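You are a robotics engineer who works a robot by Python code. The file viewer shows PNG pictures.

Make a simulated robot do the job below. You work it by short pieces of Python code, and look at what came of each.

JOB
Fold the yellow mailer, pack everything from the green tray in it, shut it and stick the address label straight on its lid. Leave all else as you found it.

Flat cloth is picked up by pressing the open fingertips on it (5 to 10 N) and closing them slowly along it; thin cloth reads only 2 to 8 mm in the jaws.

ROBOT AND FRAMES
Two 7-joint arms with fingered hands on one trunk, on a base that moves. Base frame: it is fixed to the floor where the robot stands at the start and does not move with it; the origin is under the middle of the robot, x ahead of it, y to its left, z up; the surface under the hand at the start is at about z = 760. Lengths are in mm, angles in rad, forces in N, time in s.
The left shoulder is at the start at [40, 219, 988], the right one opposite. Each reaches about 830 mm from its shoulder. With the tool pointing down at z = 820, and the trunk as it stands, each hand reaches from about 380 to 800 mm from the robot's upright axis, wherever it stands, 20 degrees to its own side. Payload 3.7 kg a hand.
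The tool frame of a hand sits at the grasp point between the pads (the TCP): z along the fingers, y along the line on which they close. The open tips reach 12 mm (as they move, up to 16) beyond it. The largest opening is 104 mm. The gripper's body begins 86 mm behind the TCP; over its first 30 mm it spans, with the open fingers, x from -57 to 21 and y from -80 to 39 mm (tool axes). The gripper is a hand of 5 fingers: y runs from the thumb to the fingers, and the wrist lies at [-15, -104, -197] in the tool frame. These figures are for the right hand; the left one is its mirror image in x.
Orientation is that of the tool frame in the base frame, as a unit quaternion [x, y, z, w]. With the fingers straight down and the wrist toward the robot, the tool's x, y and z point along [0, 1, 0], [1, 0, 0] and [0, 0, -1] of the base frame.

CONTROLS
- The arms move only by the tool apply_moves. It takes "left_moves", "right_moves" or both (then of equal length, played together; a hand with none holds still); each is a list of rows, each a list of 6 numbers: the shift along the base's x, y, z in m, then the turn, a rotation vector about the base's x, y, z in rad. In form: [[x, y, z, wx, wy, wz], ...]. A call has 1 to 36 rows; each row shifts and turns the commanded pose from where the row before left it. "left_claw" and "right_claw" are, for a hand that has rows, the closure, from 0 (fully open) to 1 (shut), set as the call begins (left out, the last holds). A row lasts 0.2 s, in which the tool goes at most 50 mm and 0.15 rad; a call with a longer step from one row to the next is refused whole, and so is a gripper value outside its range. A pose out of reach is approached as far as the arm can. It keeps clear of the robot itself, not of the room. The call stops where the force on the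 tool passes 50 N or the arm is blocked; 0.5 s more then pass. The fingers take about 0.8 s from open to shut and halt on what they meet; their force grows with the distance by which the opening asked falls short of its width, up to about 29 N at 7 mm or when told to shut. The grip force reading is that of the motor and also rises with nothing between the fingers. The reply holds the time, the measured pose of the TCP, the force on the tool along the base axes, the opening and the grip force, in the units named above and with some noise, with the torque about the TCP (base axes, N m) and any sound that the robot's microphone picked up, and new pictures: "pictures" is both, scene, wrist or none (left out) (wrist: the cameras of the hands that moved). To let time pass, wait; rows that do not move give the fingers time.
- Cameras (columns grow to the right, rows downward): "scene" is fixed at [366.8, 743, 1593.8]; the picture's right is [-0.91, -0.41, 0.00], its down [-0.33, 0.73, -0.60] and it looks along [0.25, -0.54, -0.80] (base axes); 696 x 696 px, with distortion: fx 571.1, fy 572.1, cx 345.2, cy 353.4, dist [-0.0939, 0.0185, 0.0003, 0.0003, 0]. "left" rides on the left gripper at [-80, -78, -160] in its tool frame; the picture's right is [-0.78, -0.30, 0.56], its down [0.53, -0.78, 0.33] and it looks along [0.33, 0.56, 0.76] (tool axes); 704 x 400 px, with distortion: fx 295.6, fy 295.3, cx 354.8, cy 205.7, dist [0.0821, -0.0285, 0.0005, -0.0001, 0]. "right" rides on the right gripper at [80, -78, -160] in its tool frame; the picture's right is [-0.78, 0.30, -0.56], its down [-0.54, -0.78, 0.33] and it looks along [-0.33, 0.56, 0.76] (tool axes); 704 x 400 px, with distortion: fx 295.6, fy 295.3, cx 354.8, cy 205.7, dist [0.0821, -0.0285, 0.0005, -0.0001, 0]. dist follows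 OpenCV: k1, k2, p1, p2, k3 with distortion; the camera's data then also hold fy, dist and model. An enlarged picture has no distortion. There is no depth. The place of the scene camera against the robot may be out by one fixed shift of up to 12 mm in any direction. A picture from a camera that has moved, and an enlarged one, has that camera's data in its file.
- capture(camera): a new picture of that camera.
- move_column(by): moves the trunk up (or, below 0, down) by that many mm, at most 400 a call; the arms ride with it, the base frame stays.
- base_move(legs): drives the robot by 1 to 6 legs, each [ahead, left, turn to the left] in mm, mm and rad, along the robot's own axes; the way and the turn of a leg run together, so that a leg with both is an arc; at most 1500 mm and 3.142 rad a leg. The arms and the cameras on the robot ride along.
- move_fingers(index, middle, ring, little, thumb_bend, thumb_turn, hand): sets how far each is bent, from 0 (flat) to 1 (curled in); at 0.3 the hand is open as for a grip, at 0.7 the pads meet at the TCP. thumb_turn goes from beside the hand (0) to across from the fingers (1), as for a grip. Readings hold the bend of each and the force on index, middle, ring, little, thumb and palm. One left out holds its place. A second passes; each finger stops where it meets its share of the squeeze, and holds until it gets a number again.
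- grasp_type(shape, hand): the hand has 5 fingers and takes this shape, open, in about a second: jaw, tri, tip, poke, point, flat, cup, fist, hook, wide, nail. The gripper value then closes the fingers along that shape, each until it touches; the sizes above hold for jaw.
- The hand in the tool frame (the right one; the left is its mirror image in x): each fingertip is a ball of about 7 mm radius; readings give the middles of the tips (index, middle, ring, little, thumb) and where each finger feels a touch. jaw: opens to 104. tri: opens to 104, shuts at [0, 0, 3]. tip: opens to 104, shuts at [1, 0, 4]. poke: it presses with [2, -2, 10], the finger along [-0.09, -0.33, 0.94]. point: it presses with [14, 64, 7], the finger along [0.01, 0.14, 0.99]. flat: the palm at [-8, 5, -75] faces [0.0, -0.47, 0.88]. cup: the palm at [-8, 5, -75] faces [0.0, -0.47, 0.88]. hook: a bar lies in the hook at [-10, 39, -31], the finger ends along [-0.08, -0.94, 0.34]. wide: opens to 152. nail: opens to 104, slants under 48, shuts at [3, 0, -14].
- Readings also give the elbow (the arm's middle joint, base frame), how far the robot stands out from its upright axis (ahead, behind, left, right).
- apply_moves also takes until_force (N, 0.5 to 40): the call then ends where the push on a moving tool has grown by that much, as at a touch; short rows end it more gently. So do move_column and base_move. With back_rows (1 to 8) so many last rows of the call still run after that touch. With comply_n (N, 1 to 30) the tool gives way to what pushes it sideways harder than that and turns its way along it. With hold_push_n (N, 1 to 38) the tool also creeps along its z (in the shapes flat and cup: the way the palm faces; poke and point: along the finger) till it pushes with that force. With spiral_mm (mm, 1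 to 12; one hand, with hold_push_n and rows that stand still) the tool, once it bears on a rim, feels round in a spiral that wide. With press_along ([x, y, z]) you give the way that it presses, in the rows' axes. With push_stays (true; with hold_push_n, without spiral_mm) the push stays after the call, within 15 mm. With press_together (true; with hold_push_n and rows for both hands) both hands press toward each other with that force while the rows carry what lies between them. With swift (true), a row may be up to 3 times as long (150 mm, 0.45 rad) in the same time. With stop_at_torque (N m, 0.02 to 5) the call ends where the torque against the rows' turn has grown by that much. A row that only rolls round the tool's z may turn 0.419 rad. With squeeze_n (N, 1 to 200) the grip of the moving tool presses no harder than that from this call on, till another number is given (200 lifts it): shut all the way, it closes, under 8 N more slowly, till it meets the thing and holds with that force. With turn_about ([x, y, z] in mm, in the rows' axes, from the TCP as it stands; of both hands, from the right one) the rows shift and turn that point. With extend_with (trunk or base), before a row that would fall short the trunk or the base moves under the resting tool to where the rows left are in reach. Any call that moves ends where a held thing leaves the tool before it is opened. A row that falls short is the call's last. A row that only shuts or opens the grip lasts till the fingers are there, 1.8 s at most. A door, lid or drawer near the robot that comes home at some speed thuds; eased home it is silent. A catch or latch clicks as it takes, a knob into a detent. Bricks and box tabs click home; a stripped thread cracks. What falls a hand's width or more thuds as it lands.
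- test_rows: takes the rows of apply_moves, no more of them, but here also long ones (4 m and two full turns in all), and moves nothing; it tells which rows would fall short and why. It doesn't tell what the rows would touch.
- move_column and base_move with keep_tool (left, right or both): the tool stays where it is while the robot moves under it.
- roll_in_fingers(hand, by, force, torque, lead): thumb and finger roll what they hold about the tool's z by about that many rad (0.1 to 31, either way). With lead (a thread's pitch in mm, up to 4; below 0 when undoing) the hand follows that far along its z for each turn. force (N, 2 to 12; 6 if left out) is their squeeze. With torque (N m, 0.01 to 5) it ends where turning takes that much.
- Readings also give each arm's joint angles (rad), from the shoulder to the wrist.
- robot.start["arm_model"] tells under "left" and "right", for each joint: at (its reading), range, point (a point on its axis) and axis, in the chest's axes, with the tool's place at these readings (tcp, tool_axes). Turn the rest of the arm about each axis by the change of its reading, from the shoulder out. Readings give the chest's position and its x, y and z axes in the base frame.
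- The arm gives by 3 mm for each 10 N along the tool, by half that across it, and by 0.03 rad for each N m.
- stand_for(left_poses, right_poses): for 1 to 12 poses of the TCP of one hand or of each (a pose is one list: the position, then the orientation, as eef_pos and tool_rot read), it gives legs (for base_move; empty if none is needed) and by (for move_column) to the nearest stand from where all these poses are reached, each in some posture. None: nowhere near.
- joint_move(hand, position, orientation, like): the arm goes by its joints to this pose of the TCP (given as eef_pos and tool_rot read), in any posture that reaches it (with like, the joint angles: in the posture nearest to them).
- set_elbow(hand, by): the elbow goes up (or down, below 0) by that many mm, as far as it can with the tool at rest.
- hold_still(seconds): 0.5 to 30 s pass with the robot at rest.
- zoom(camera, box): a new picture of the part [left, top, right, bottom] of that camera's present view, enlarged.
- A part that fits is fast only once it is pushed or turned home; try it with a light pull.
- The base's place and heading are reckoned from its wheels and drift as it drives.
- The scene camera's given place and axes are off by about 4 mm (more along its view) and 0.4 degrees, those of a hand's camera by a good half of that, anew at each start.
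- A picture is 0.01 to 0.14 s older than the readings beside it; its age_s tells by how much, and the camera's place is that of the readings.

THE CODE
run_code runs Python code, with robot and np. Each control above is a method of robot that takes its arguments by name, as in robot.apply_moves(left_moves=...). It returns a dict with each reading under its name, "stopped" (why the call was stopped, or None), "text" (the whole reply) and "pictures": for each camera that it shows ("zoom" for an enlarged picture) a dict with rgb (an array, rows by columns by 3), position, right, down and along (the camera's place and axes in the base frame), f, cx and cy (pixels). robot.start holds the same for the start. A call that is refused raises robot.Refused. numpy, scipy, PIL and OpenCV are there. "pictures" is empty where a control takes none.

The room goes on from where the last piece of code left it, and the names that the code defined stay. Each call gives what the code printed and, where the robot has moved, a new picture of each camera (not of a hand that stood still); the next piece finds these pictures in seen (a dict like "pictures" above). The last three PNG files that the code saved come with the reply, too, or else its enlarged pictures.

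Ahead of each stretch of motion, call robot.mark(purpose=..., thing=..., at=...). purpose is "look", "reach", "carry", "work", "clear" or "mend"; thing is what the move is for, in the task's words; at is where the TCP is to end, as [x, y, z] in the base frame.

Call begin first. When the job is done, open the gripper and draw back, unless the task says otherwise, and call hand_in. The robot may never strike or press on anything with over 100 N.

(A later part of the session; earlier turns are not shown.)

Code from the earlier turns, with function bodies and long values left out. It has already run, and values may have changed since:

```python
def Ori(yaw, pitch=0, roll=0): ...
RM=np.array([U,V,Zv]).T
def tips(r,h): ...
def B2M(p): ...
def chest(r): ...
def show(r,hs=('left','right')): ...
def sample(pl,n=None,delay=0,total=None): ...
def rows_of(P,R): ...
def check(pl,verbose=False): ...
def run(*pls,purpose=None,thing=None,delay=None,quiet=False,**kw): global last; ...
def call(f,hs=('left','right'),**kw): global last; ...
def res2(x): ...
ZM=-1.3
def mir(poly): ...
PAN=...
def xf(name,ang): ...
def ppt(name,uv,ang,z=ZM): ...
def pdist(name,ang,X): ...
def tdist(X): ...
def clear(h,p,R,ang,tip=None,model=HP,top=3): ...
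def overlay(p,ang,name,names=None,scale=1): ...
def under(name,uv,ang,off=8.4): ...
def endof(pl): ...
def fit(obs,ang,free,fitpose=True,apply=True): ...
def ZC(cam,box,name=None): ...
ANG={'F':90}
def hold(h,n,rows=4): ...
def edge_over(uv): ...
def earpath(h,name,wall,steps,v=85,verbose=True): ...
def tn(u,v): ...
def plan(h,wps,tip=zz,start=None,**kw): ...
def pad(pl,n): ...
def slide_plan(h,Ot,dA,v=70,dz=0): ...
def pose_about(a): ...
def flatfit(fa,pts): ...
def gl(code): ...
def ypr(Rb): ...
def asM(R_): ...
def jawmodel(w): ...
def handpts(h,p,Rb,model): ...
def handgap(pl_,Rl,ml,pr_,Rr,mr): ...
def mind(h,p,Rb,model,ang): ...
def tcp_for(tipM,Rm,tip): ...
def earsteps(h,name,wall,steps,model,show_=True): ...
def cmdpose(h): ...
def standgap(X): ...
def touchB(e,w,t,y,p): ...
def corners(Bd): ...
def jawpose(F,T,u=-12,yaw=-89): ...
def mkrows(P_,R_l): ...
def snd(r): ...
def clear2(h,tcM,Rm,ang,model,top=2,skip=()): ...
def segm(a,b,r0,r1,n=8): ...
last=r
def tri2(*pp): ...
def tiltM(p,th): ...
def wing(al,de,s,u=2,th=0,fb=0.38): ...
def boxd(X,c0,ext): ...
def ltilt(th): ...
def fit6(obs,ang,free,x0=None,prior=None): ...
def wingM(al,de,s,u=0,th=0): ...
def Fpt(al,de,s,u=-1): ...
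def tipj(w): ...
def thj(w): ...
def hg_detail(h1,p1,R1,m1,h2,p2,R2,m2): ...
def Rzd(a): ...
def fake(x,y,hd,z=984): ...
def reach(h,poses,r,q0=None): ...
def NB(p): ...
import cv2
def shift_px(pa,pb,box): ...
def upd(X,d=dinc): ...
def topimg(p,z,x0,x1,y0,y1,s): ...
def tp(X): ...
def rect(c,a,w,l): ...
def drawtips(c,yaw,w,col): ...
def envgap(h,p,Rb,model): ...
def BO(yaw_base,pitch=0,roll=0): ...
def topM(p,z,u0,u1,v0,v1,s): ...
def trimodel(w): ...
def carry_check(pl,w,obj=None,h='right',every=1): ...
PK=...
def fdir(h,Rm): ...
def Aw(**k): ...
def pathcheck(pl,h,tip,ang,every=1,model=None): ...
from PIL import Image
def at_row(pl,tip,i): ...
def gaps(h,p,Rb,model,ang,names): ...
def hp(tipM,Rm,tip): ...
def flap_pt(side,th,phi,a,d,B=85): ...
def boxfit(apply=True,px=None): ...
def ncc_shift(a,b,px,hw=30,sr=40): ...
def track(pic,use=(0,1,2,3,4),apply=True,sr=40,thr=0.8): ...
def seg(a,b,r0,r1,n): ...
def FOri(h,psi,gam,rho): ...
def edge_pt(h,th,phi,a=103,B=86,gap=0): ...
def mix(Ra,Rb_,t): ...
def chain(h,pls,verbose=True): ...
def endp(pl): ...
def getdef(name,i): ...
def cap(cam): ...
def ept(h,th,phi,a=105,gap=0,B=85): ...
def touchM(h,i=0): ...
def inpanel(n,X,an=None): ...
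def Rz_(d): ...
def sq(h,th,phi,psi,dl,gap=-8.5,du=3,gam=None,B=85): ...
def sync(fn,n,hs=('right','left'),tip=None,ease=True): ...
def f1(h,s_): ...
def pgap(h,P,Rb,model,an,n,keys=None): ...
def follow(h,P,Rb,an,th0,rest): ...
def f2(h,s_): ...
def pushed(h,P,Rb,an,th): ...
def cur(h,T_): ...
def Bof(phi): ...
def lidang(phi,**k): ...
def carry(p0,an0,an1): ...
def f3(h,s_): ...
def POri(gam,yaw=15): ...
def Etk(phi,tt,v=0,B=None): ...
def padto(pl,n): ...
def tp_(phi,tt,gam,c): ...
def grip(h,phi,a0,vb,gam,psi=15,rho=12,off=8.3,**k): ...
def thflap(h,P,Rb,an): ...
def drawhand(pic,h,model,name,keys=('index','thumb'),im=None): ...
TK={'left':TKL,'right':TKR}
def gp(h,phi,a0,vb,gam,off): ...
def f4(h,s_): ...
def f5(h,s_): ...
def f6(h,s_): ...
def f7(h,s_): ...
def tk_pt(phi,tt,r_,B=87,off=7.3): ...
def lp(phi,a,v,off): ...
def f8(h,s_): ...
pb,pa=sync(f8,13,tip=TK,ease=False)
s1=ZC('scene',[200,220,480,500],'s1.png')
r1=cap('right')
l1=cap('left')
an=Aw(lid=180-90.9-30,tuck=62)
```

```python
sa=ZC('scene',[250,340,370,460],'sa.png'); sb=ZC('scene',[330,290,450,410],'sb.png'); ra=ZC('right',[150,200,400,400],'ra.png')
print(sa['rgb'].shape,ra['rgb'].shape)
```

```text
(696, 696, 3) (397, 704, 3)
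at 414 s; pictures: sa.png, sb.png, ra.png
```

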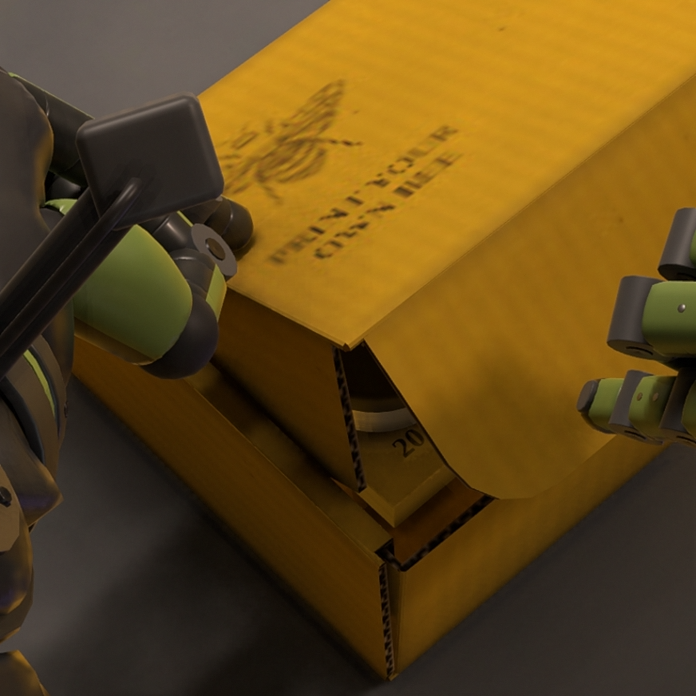

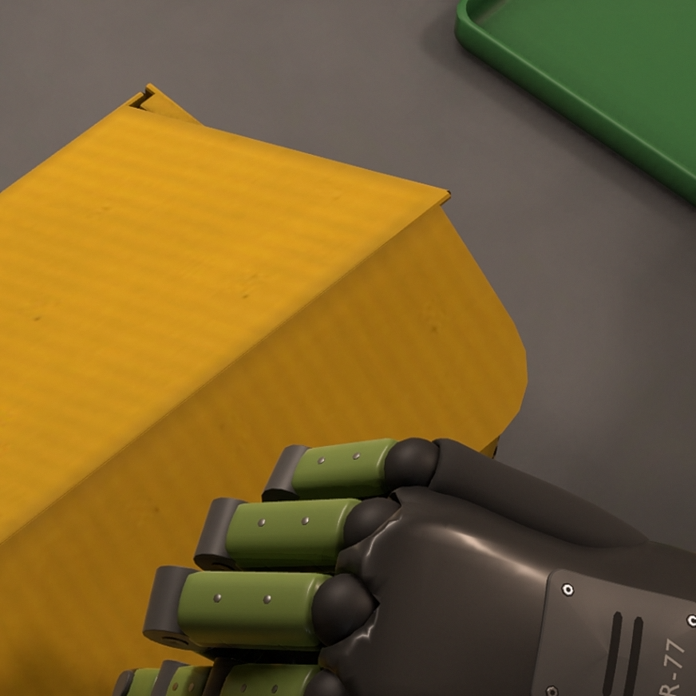

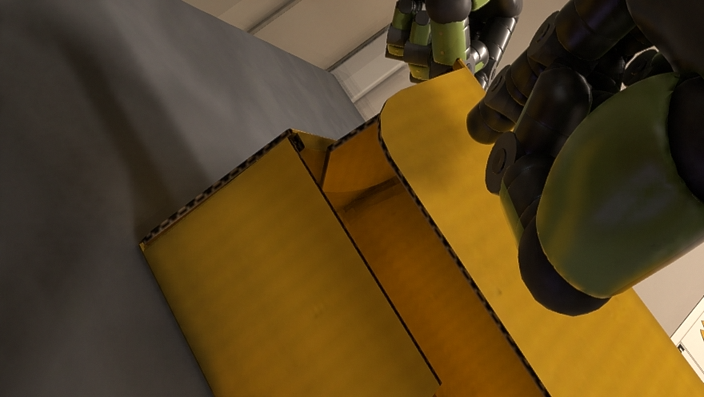

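```python
print(PAN['oL'],PAN['oR'])
ANG['tuck']=65; ANG['lid']=61
obs=[(sa,'oL',(-75.4,183.5),ZM,(383,562)),(sa,'oL',(-75.4,115.1),ZM,(390,679)),(sa,'lid',(286.6,105.1),ZM,(347,346)),
     (sb,'oR',(75.4,-183.5),ZM,(150,86)),(sb,'lid',(286.6,-105.1),ZM,(449,193)),(sb,'tuck',(344,-93),ZM,(526,350)),(sb,'tuck',(350,-78),ZM,(522,405)),
     (sa,'tuck',(350,78),ZM,(533,497)),(ra,'oL',(-75.4,183.5),ZM,(292,131)),(ra,'oL',(-75.4,115.1),ZM,(141,244)),(ra,'lid',(286.6,105.1),ZM,(460,62))]
y=fit(obs,ANG,['lid','tuck','B'],True,False)
obs2=[o for o in obs if o[1]!='tuck']
y=fit(obs2,ANG,['lid','B'],True,True)
for tt in (66,):
    an=Aw(tuck=tt)
    overlay(sa,an,'a.png',['lid','tuck','F','oL','dL'],1);overlay(sb,an,'b.png',['lid','tuck','F','oR'],1);overlay(ra,an,'c.png',['lid','tuck','F','dL'],1.4)
print(180-ANG['B']-ANG['lid'], inpanel('lid',B2M(tips(last,'left')[0])), touchM('left'))
```

```text
('base', (0, 115.1), (1, 0), [(-75.4, 115.1), (-75.4, 183.5), (75.4, 183.5), (75.4, 115.1)]) ('base', (0, -115.1), (-1, 0), [(-75.4, -115.1), (-75.4, -183.5), (75.4, -183.5), (75.4, -115.1)])
shift(M) [-2.   0.9  0. ] turn deg 1.17 {'lid': 62.6, 'tuck': 57.4, 'B': 88.1} res mm [-0.4  0.6 -0.   0.8 -4.3 -1.8 -1.4  0.7 -3.1 -2.3  2.3  6.7 -3.   4.7  7.3 -5.5  0.3  2.2 -0.2  2.   1.6 -0.9]
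shift(M) [-2.2  0.4  0. ] turn deg 0.92 {'lid': 60.4, 'B': 90.7} res mm [-0.5  0.3 -0.1  0.5 -1.7  0.8 -0.4  0.7  0.2  0.7  0.5  2.4  0.   2.1  0.4 -0.8]
28.87811685435399 [219.7  92.   -7.7] [ 11.1  90.8 103.3]
at 414 s; pictures: a.png, b.png, c.png
```

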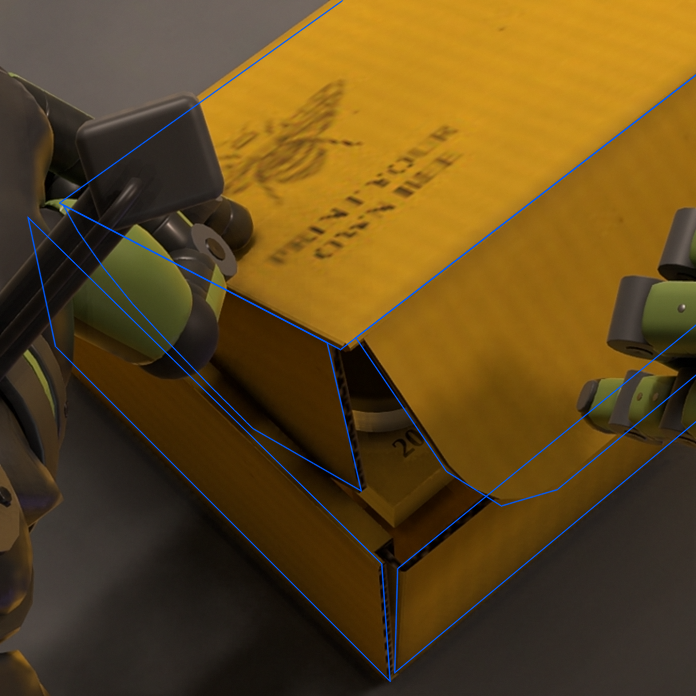

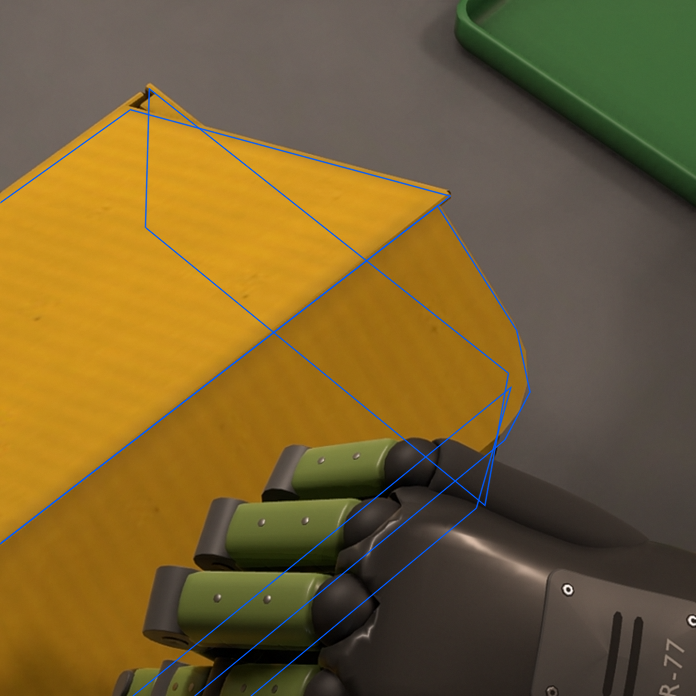

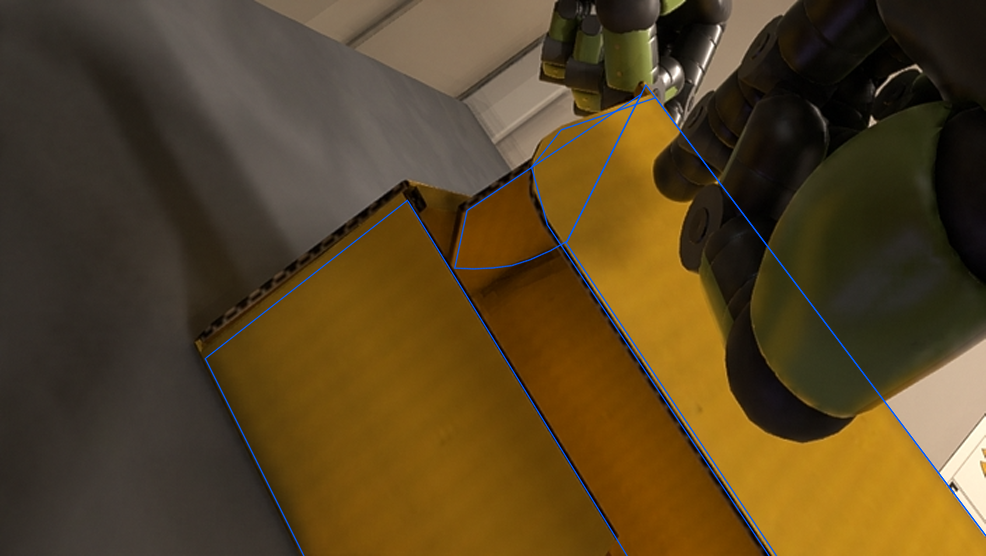

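```python
ANG['tuck']=65.
VP=66
print(cur('right',TK['right'])[0],cur('left',TK['left'])[0])
Rl=cur('left',TK['left'])[1]
Bq_=90.7
for nm,Rt in [('36,54,-20',Ori(36,54,-20)),('36,62,-20',Ori(36,62,-20)),('30,66,-20',Ori(30,66,-20)),('30,66,0',Ori(30,66,0))]:
    print(nm)
    for phi,tt,r_ in [(29,65,44),(29,85,44),(29,103,44),(24,103,38),(20,103,33),(17,104,29)]:
        X,an=tk_pt(phi,tt,r_,B=Bq_); p_,Rb=hp(X,Rt,TK['right'])
        Xl,_=lp(phi,77.4,92,6.5); pl_,Rbl=hp(Xl,Rl,TK['left'])
        print('  ',phi,tt,r_,X,'tip',ppt('tuck',(350,0),an)[0],gaps('right',p_,Rb,PK,an,['tuck','lid','F','oL','bL']),'|',envgap('right',p_,Rb,PK),hg_detail('right',p_,Rb,PK,'left',pl_,Rbl,PK)[0])
```

```text
[-108.7   67.1  131.5] [ 10.9  90.8 109.3]
36,54,-20
   29 65 44 [-92.6  66.  116.7] tip [-104.     0.    99.4] index/tuck -1 thumb/tuck 15 index/lid 36 curl/tuck 38 | table 93 tray 207 items 217 disp 403 label 394 stand 349 79.6
   29 85 44 [-83.4  66.  104.3] tip [-88.2   0.   84.1] index/tuck -1 thumb/tuck 22 index/F 30 curl/tuck 31 | table 81 tray 195 items 207 disp 394 label 385 stand 335 76.3
   29 103 44 [-71.9  66.   96.4] tip [-70.2   0.   75.7] index/tuck -1 curl/tuck 19 curl/lid 19 index/F 23 | table 73 tray 186 items 197 disp 383 label 375 stand 321 70.5
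   24 103 38 [-72.8  66.   89.5] tip [-70.5   0.   63.2] index/tuck -1 index/F 16 curl/tuck 16 curl/lid 16 | table 66 tray 183 items 195 disp 383 label 375 stand 318 69.2
   20 103 33 [-73.4  66.   84.2] tip [-69.9   0.   53.1] index/tuck -1 index/F 10 curl/lid 15 curl/tuck 15 | table 61 tray 181 items 193 disp 383 label 374 stand 316 68.2
   17 104 29 [-73.3  66.   80.3] tip [-67.8   0.   45.6] index/tuck -1 index/F 7 curl/lid 15 curl/tuck 15 | table 57 tray 179 items 191 disp 382 label 374 stand 314 67.1
36,62,-20
   29 65 44 [-92.6  66.  116.7] tip [-104.     0.    99.4] index/tuck -1 thumb/tuck 11 curl/tuck 35 index/lid 36 | table 64 tray 183 items 195 disp 390 label 380 stand 349 79.6
   29 85 44 [-83.4  66.  104.3] tip [-88.2   0.   84.1] index/tuck -1 thumb/tuck 18 index/F 30 curl/tuck 32 | table 51 tray 172 items 185 disp 381 label 371 stand 335 76.3
   29 103 44 [-71.9  66.   96.4] tip [-70.2   0.   75.7] index/tuck -1 curl/tuck 21 curl/lid 22 thumb/F 23 | table 43 tray 163 items 176 disp 371 label 362 stand 321 70.5
   24 103 38 [-72.8  66.   89.5] tip [-70.5   0.   63.2] index/tuck -1 index/F 16 curl/tuck 18 curl/lid 18 | table 36 tray 161 items 174 disp 371 label 362 stand 318 69.2
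   20 103 33 [-73.4  66.   84.2] tip [-69.9   0.   53.1] index/tuck -1 index/F 10 curl/lid 16 curl/tuck 16 | table 31 tray 159 items 172 disp 371 label 362 stand 316 68.2
   17 104 29 [-73.3  66.   80.3] tip [-67.8   0.   45.6] index/tuck -1 index/F 7 thumb/F 15 curl/lid 16 | table 27 tray 158 items 171 disp 371 label 362 stand 314 67.1
30,66,-20
   29 65 44 [-92.6  66.  116.7] tip [-104.     0.    99.4] index/tuck -1 thumb/tuck 11 curl/tuck 35 index/lid 36 | table 49 tray 194 items 207 disp 405 label 396 stand 349 79.6
   29 85 44 [-83.4  66.  104.3] tip [-88.2   0.   84.1] index/tuck -1 thumb/tuck 18 index/F 30 curl/tuck 34 | table 36 tray 184 items 197 disp 397 label 388 stand 335 76.3
   29 103 44 [-71.9  66.   96.4] tip [-70.2   0.   75.7] index/tuck -1 thumb/F 22 index/F 23 thumb/tuck 25 | table 29 tray 175 items 188 disp 387 label 379 stand 321 70.5
   24 103 38 [-72.8  66.   89.5] tip [-70.5   0.   63.2] index/tuck -1 index/F 16 thumb/F 19 curl/tuck 22 | table 22 tray 173 items 187 disp 388 label 379 stand 318 69.2
   20 103 33 [-73.4  66.   84.2] tip [-69.9   0.   53.1] index/tuck -1 index/F 10 thumb/F 17 curl/lid 20 | table 16 tray 172 items 186 disp 388 label 380 stand 316 68.2
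   17 104 29 [-73.3  66.   80.3] tip [-67.8   0.   45.6] index/tuck -1 index/F 7 thumb/F 16 index/lid 19 | table 12 tray 171 items 185 disp 388 label 380 stand 314 67.1
30,66,0
   29 65 44 [-92.6  66.  116.7] tip [-104.     0.    99.4] index/tuck -1 thumb/tuck 13 curl/tuck 30 index/lid 36 | table 42 tray 195 items 208 disp 397 label 399 stand 349 79.6
   29 85 44 [-83.4  66.  104.3] tip [-88.2   0.   84.1] index/tuck -1 thumb/tuck 20 curl/tuck 25 index/F 30 | table 29 tray 185 items 199 disp 390 label 392 stand 335 76.3
   29 103 44 [-71.9  66.   96.4] tip [-70.2   0.   75.7] index/tuck -1 curl/tuck 17 curl/lid 21 index/F 23 | table 21 tray 177 items 190 disp 383 label 383 stand 321 70.5
   24 103 38 [-72.8  66.   89.5] tip [-70.5   0.   63.2] index/tuck -1 curl/tuck 14 curl/lid 16 index/F 16 | table 15 tray 175 items 189 disp 382 label 383 stand 318 69.2
   20 103 33 [-73.4  66.   84.2] tip [-69.9   0.   53.1] index/tuck -1 index/F 10 curl/tuck 12 curl/lid 12 | table 9 tray 174 items 189 disp 382 label 384 stand 316 68.2
   17 104 29 [-73.3  66.   80.3] tip [-67.8   0.   45.6] index/tuck -1 index/F 7 curl/tuck 10 curl/lid 10 | table 5 tray 173 items 188 disp 381 label 384 stand 314 67.1
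at 414 s; pictures: scene
```

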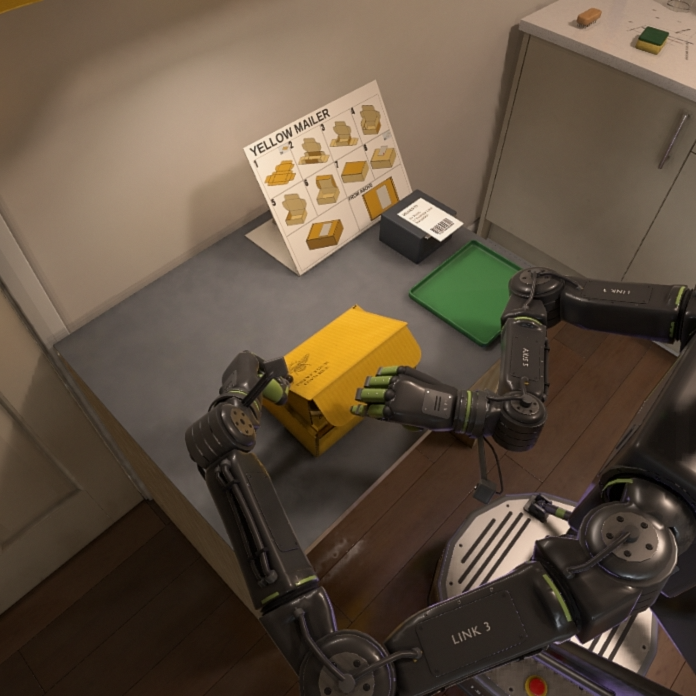

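```python
Rt=cur('right',TK['right'])[1]
wps=[(tk_pt(29,64,44,B=Bq_,off=8)[0],Rt,70)]+[(tk_pt(29,tt,44,B=Bq_,off=7)[0],Rt,45) for tt in (75,85,95,104)]
pb=plan('right',wps,tip=TK['right'],spline=True); check(pb)
run(pb,purpose='work',thing='tuck flap of the yellow mailer')
print(touchM('right'),touchM('left'))
sa=ZC('scene',[250,340,370,460],'sa.png'); sb=ZC('scene',[330,290,450,410],'sb.png'); ra=ZC('right',[150,200,400,400],'ra.png')
an=Aw(tuck=103)
overlay(sa,an,'a.png',['lid','tuck','F','oL','dL'],1);overlay(sb,an,'b.png',['lid','tuck','F','oR'],1);overlay(ra,an,'c.png',['lid','tuck','F','dL'],1.4)
```

```text
right rows 6 margin 0.28 err 0.0 elbow z 841
every row is in reach
right fingertips at the last pose, as now bent (base frame): [[564.0, 328.0, 858.0], [523.0, 317.0, 887.0], [517.0, 301.0, 895.0], [515.0, 289.0, 900.0], [525.0, 330.0, 878.0]]
t 415.3 stopped None
right tcpM [-71.6  61.3  97.9] F(M) [-2.  -0.9  0.9] w 0.3 ff [2.3, 0.1, 0.0, 0.0, 0.0, 0.1] q [1.176, -0.058, -1.576, 1.838, -0.367, -1.347, 1.11] idxM [-72.5  62.2  94.1]
>> right joints allow a turn about the tool's z of: [0.698, -1.571]
[-62.9  62.6  95.1] [ 10.9  91.  104. ]
at 415 s; pictures: scene, right, a.png, b.png, c.png
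```

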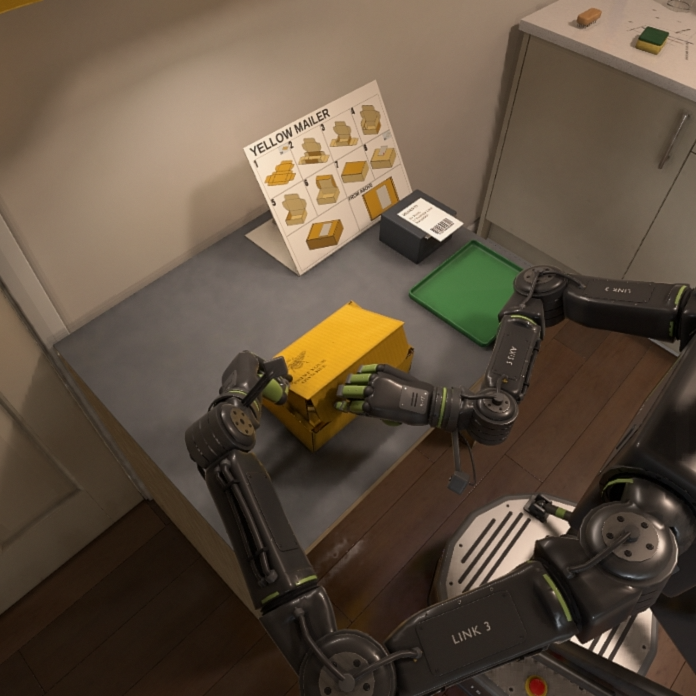

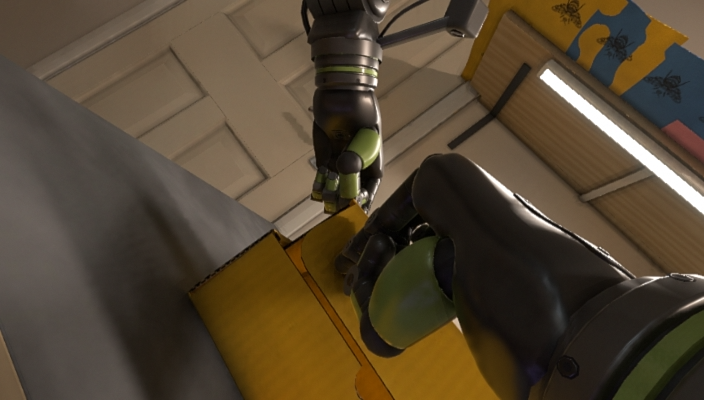

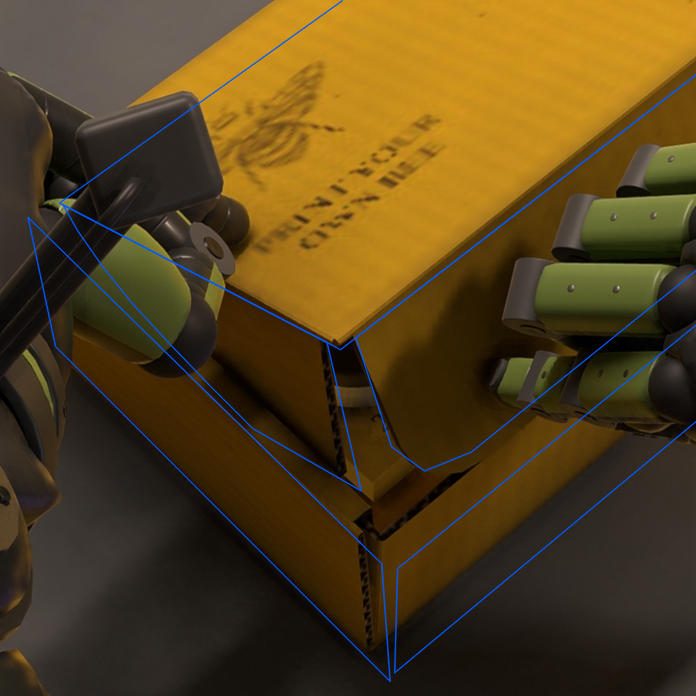

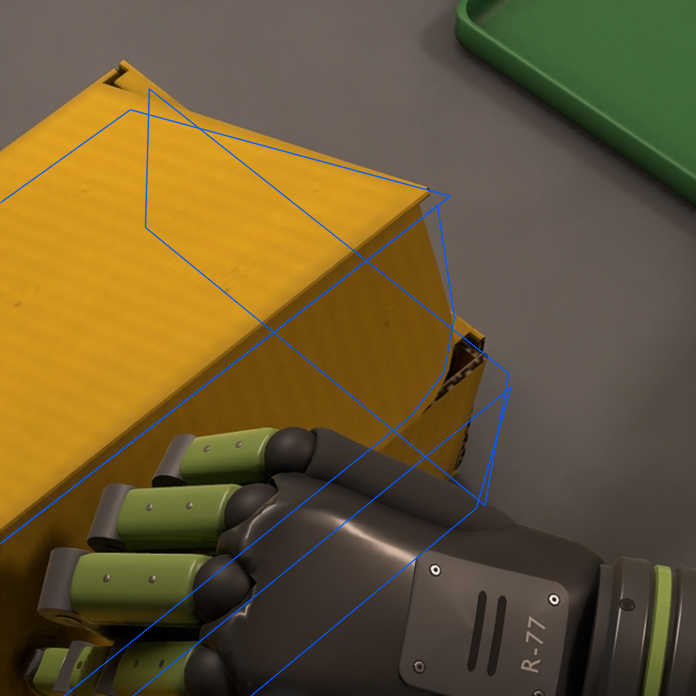

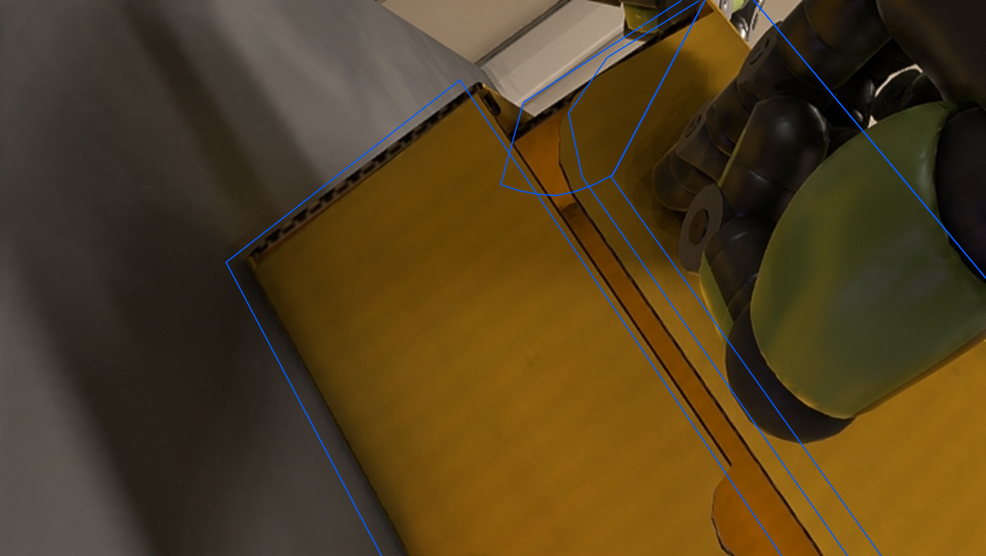

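```python
obs=[(sa,'oL',(-75.4,183.5),ZM,(362,532)),(sa,'oL',(-75.4,115.1),ZM,(369,648)),(sa,'lid',(286.6,105.1),ZM,(338,343)),
     (sb,'oR',(75.4,-183.5),ZM,(122,63)),(sb,'lid',(286.6,-105.1),ZM,(428,189)),(sb,'oR',(-75.4,-183.5),ZM,(484,337)),
     (ra,'oL',(-75.4,183.5),ZM,(478/1.4,84/1.4)),(ra,'oL',(-75.4,115.1),ZM,(247/1.4,257/1.4))]
y=fit(obs,ANG,['lid'],True,True)
print('phi',180-ANG['B']-ANG['lid'])
for tt in (85,88,91,94):
    an=Aw(tuck=tt); print(tt,inpanel('tuck',B2M(tips(last,'right')[0]),an),inpanel('tuck',touchM('right'),an),ppt('tuck',(350,0),an)[0])
print(inpanel('lid',B2M(tips(last,'left')[0])),touchM('left')); show(last)
an=Aw(tuck=90)
overlay(sa,an,'a.png',['lid','tuck','F','oL','dL'],1);overlay(sb,an,'b.png',['lid','tuck','F','oR'],1);overlay(ra,an,'c.png',['lid','tuck','F','dL'],1.4)
```

```text
shift(M) [11.6 -1.6  0. ] turn deg 0.74 {'lid': 63.8} res mm [ 0.3  0.1  1.   0.9 -1.6  0.3 -0.3  0.4  0.3  0.3 -1.   1.4  1.2  1.5  0.5  1.1]
phi 25.49686514861115
85 [329.9  64.9  -5.2] [324.3  65.1   2.5] [-89.    0.   74.2]
88 [329.6  64.9  -7.5] [324.4  65.1   0.6] [-86.1   0.   72.6]
91 [329.1  64.9  -9.7] [324.3  65.1  -1.4] [-83.1   0.   71.1]
94 [328.6  64.9 -11.9] [324.2  65.1  -3.4] [-80.    0.   69.8]
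[225.9  93.3  -7.6] [  0.5  92.6 104. ]
t 415.3 stopped None
left tcpM [  1.9  96.6 110.9] F(M) [ 0.5 -0.4 -0.1] w 0.0 ff [0.9, 0.0, 0.0, 0.0, 0.0, 0.0] q [1.339, 1.126, -1.199, 1.529, 2.058, -0.941, 0.23] idxM [  1.3  93.3 109.5]
right tcpM [-82.4  63.9  97.9] F(M) [-2.  -0.9  0.9] w 0.3 ff [2.3, 0.1, 0.0, 0.0, 0.0, 0.1] q [1.176, -0.058, -1.576, 1.838, -0.367, -1.347, 1.11] idxM [-83.3  64.9  94.1]
>> right joints allow a turn about the tool's z of: [0.698, -1.571]
at 415 s; pictures: a.png, b.png, c.png
```

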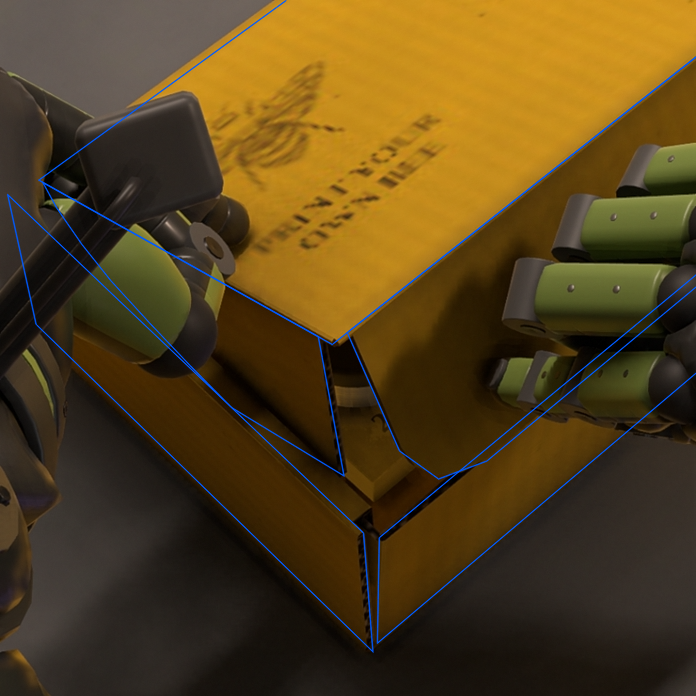

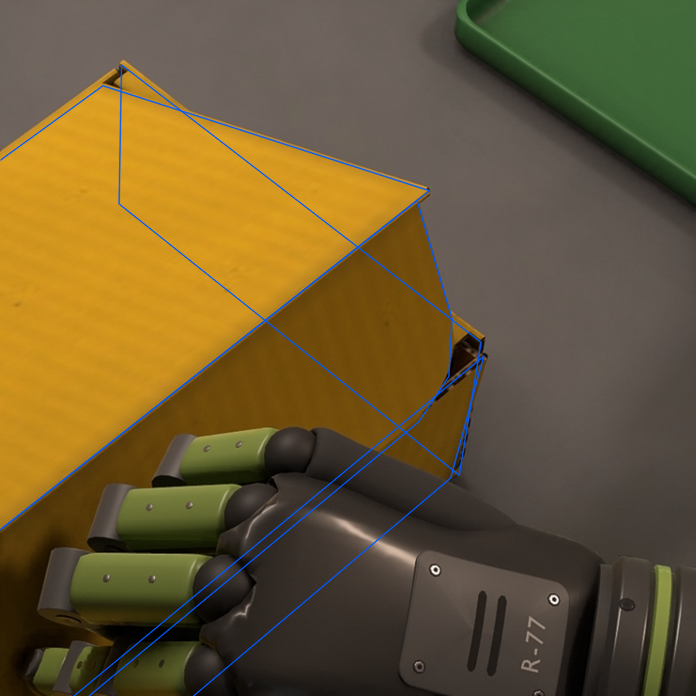

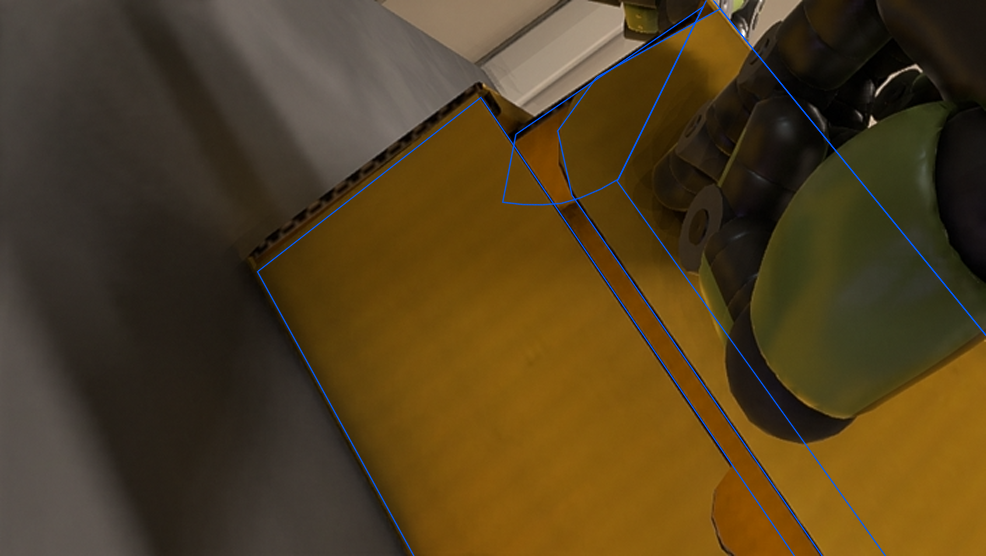

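```python
ANG['tuck']=90.
c0,Rt=cur('right',TK['right']); cl,Rl=cur('left',TK['left']); print(c0,cl)
pb=plan('right',[(c0+[13,0,3],Rt,18)],tip=TK['right'])
pa=plan('left',[(cl+[-1,0,1.2],Rl,3)],tip=TK['left']); pa['n']=pb['n']; print(pb['n'])
run(pb,pa,purpose='work',thing='tuck flap of the yellow mailer')
print(touchM('right'),touchM('left'))
sa=ZC('scene',[250,340,370,460],'sa.png'); sb=ZC('scene',[330,290,450,410],'sb.png'); ra=ZC('right',[150,200,400,400],'ra.png')
an=Aw(tuck=102,lid=ANG['lid']-1)
overlay(sa,an,'a.png',['lid','tuck','F','oL','dL'],1);overlay(sb,an,'b.png',['lid','tuck','F','oR'],1);overlay(ra,an,'c.png',['lid','tuck','F','dL'],1.4)
```

```text
[-81.9  69.2  96.7] [  0.6  92.4 109.4]
4
t 416.6 stopped None
right tcpM [-71.3  66.1 101.8] F(M) [-3.7 -1.2 -0.4] w 0.3 ff [3.9, 0.1, 0.1, 0.1, 0.1, 0.1] q [1.187, -0.051, -1.56, 1.815, -0.351, -1.312, 1.107] idxM [-69.3  69.2 100.2]
left tcpM [  1.2  96.6 112. ] F(M) [ 2.8 -0.8  1.7] w 0.0 ff [3.0, 0.0, 0.0, 0.1, 0.0, 0.1] q [1.34, 1.127, -1.197, 1.532, 2.058, -0.941, 0.236] idxM [  4.3  91.5 110.5]
>> left joints allow a turn about the tool's z of: [1.571, -2.269]
>> right joints allow a turn about the tool's z of: [0.698, -1.571]
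[-60.6  68.7  99.6] [  6.9  92.  102.9]
at 417 s; pictures: scene, right, a.png, b.png, c.png
```

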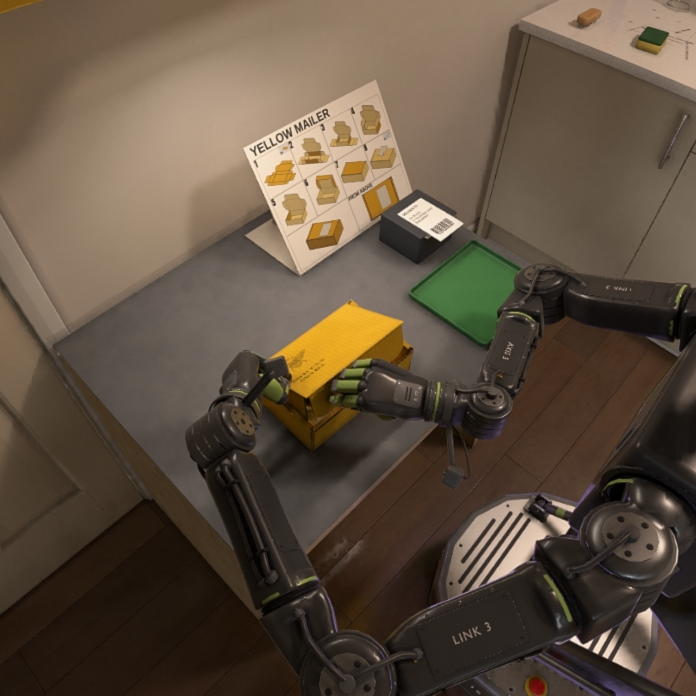

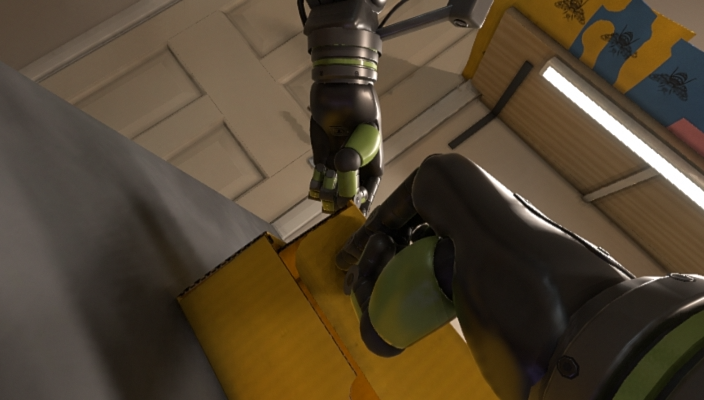

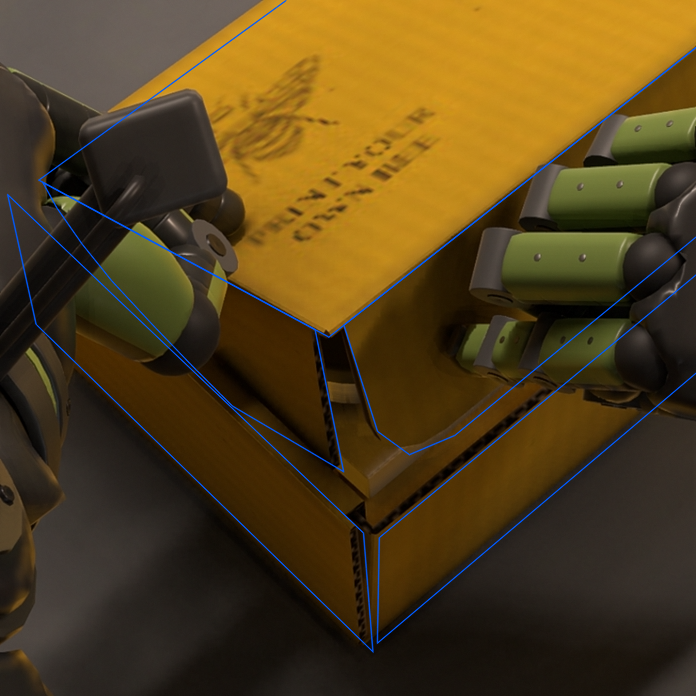

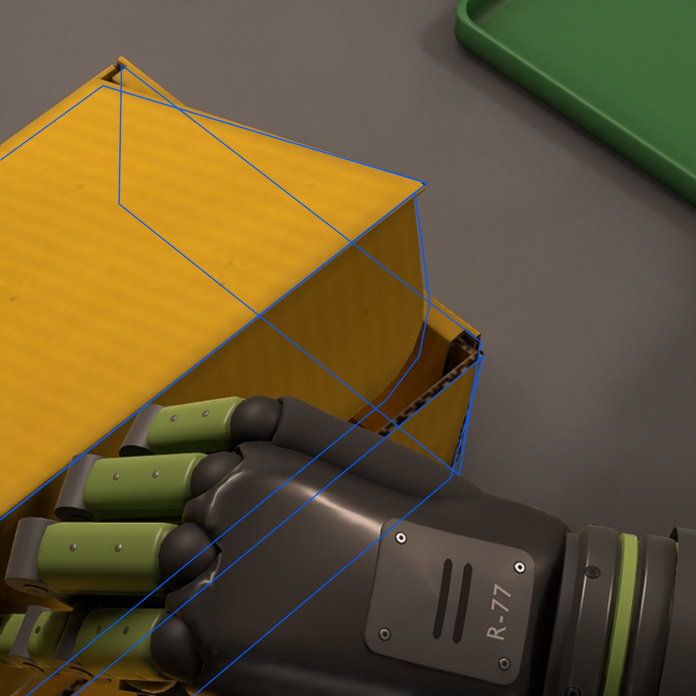

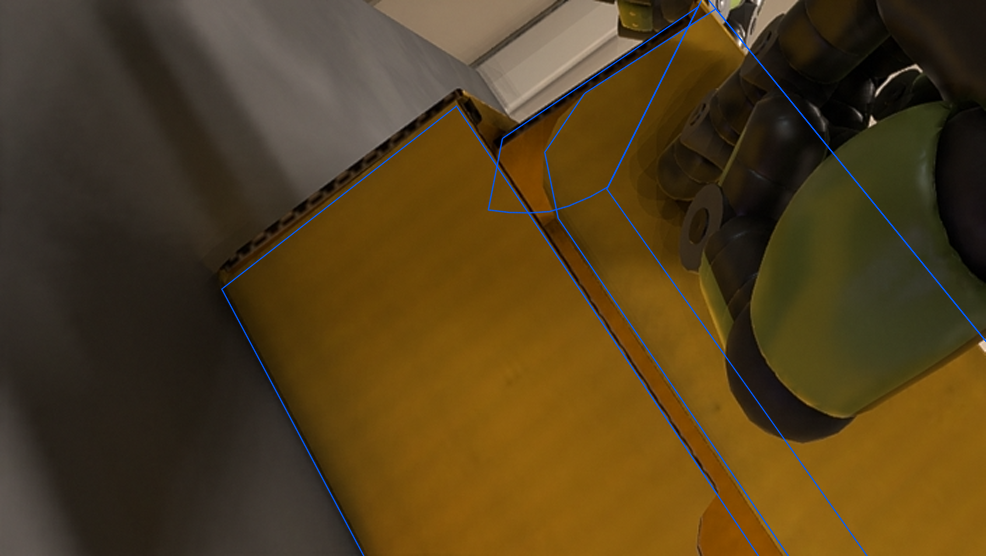

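```python
obs=[(sa,'oL',(-75.4,183.5),ZM,(355,526)),(sa,'oL',(-75.4,115.1),ZM,(363,642)),(sa,'lid',(286.6,105.1),ZM,(329,334)),
     (sb,'oR',(75.4,-183.5),ZM,(121,59)),(sb,'lid',(286.6,-105.1),ZM,(424,185)),(sb,'oR',(-75.4,-183.5),ZM,(480,335)),
     (ra,'oL',(-75.4,183.5),ZM,(459/1.4,91/1.4)),(ra,'oL',(-75.4,115.1),ZM,(213/1.4,276/1.4))]
y=fit(obs,ANG,['lid'],True,True)
phi0=180-ANG['B']-ANG['lid'];print('phi',phi0)
for tt in (101,104,107):
    an=Aw(tuck=tt); print(tt,inpanel('tuck',B2M(tips(last,'right')[0]),an),ppt('tuck',(350,0),an)[0])
ANG['tuck']=104.
c0,Rt=cur('right',TK['right']); cl,Rl=cur('left',TK['left'])
kr=inpanel('tuck',c0); kl=inpanel('lid',cl); print(kr,kl)
def fn(h,s):
    phi=phi0+(19-phi0)*s; an=Aw(lid=180-ANG['B']-phi,tuck=104-0.5*s)
    if h=='right': return ppt('tuck',(kr[0]-2.5*s,kr[1]),an,ZM+kr[2])[0],Rt
    return ppt('lid',kl[:2],an,ZM+kl[2])[0],Rl
pb,pa=sync(fn,5,tip=TK)
an=Aw(lid=180-ANG['B']-19,tuck=103.5)
print(fn('right',1)[0],fn('left',1)[0],ppt('tuck',(350,0),an)[0])
print(gaps('right',*endp(pb),PK,an,['tuck','lid','F','oL','bL'])); print(gaps('left',*endp(pa),PK,an,['tuck','lid','F','oL','bL','B']))
```

```text
shift(M) [ 1.8 -0.2  0. ] turn deg -0.32 {'lid': 63.4} res mm [ 0.3  0.3  0.9  1.1 -1.3  0.4 -0.3  0.7  0.2  0.1 -0.8  1.4  0.9  2.1  1.5  0.4]
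phi 25.86411051846067
101 [319.   69.   -7.1] [-72.7   0.   68.4]
104 [318.6  69.   -8.7] [-69.4   0.   67.6]
107 [318.1  69.  -10.4] [-66.2   0.   67. ]
[319.1  68.6  -8.2] [229.3  92.7  -6. ]
right start offset [-0.  0.  0.] 0.0
left start offset [-0.  0.  0.] 0.0
[-74.   68.6  84.6] [ -6.9  92.7 100.7] [-69.1   0.   50.6]
index/tuck -0 index/F 11 curl/lid 17 curl/tuck 17
index/lid -1 thumb/lid 14 curl/lid 27 index/bL 29
at 417 s; pictures: scene
```

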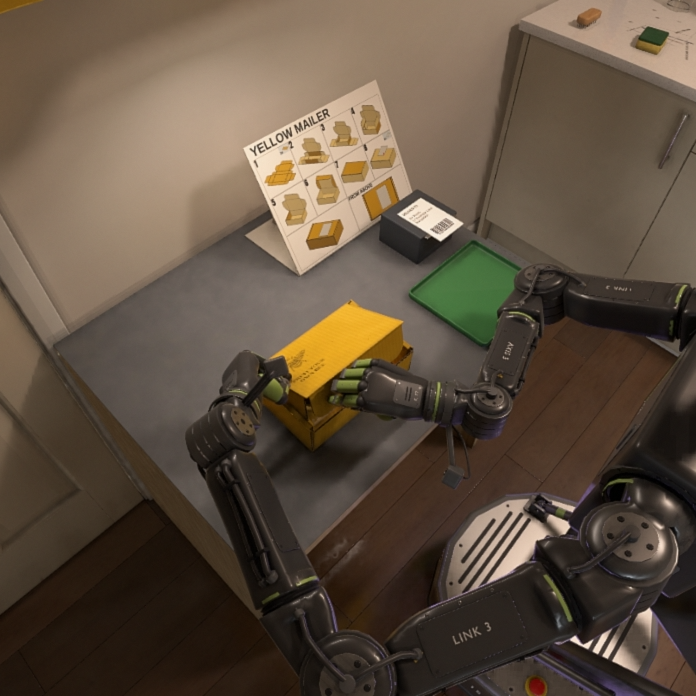

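```python
run(pa,pb,purpose='work',thing='lid and tuck flap of the yellow mailer')
print(touchM('right'),touchM('left'))
sa=ZC('scene',[250,340,370,460],'sa.png'); sb=ZC('scene',[330,290,450,410],'sb.png'); ra=ZC('right',[150,200,400,400],'ra.png')
overlay(sa,an,'a.png',['lid','tuck','F','oL'],1);overlay(sb,an,'b.png',['lid','tuck','F','oR'],1);overlay(ra,an,'c.png',['lid','tuck','F'],1.4)
```

```text
t 418.1 stopped None
left tcpM [ -7.2  97.5 103.1] F(M) [ 1.5 -0.7  3.3] w 0.0 ff [3.3, 0.0, 0.0, 0.1, 0.1, 0.0] q [1.321, 1.145, -1.196, 1.555, 2.061, -0.923, 0.229] idxM [-10.1  94.1 103.1]
right tcpM [-77.3  65.5  85.7] F(M) [-2.7  0.4 -0.6] w 0.3 ff [3.3, 0.0, 0.0, 0.1, 0.0, 0.0] q [1.175, -0.049, -1.593, 1.803, -0.379, -1.307, 1.14] idxM [-74.   70.3  85.3]
>> left joints allow a turn about the tool's z of: [1.571, -2.443]
>> right joints allow a turn about the tool's z of: [0.698, -1.571]
[-65.   68.2  84.3] [-7.7 93.8 93.8]
at 419 s; pictures: scene, right, left, a.png, b.png, c.png
```

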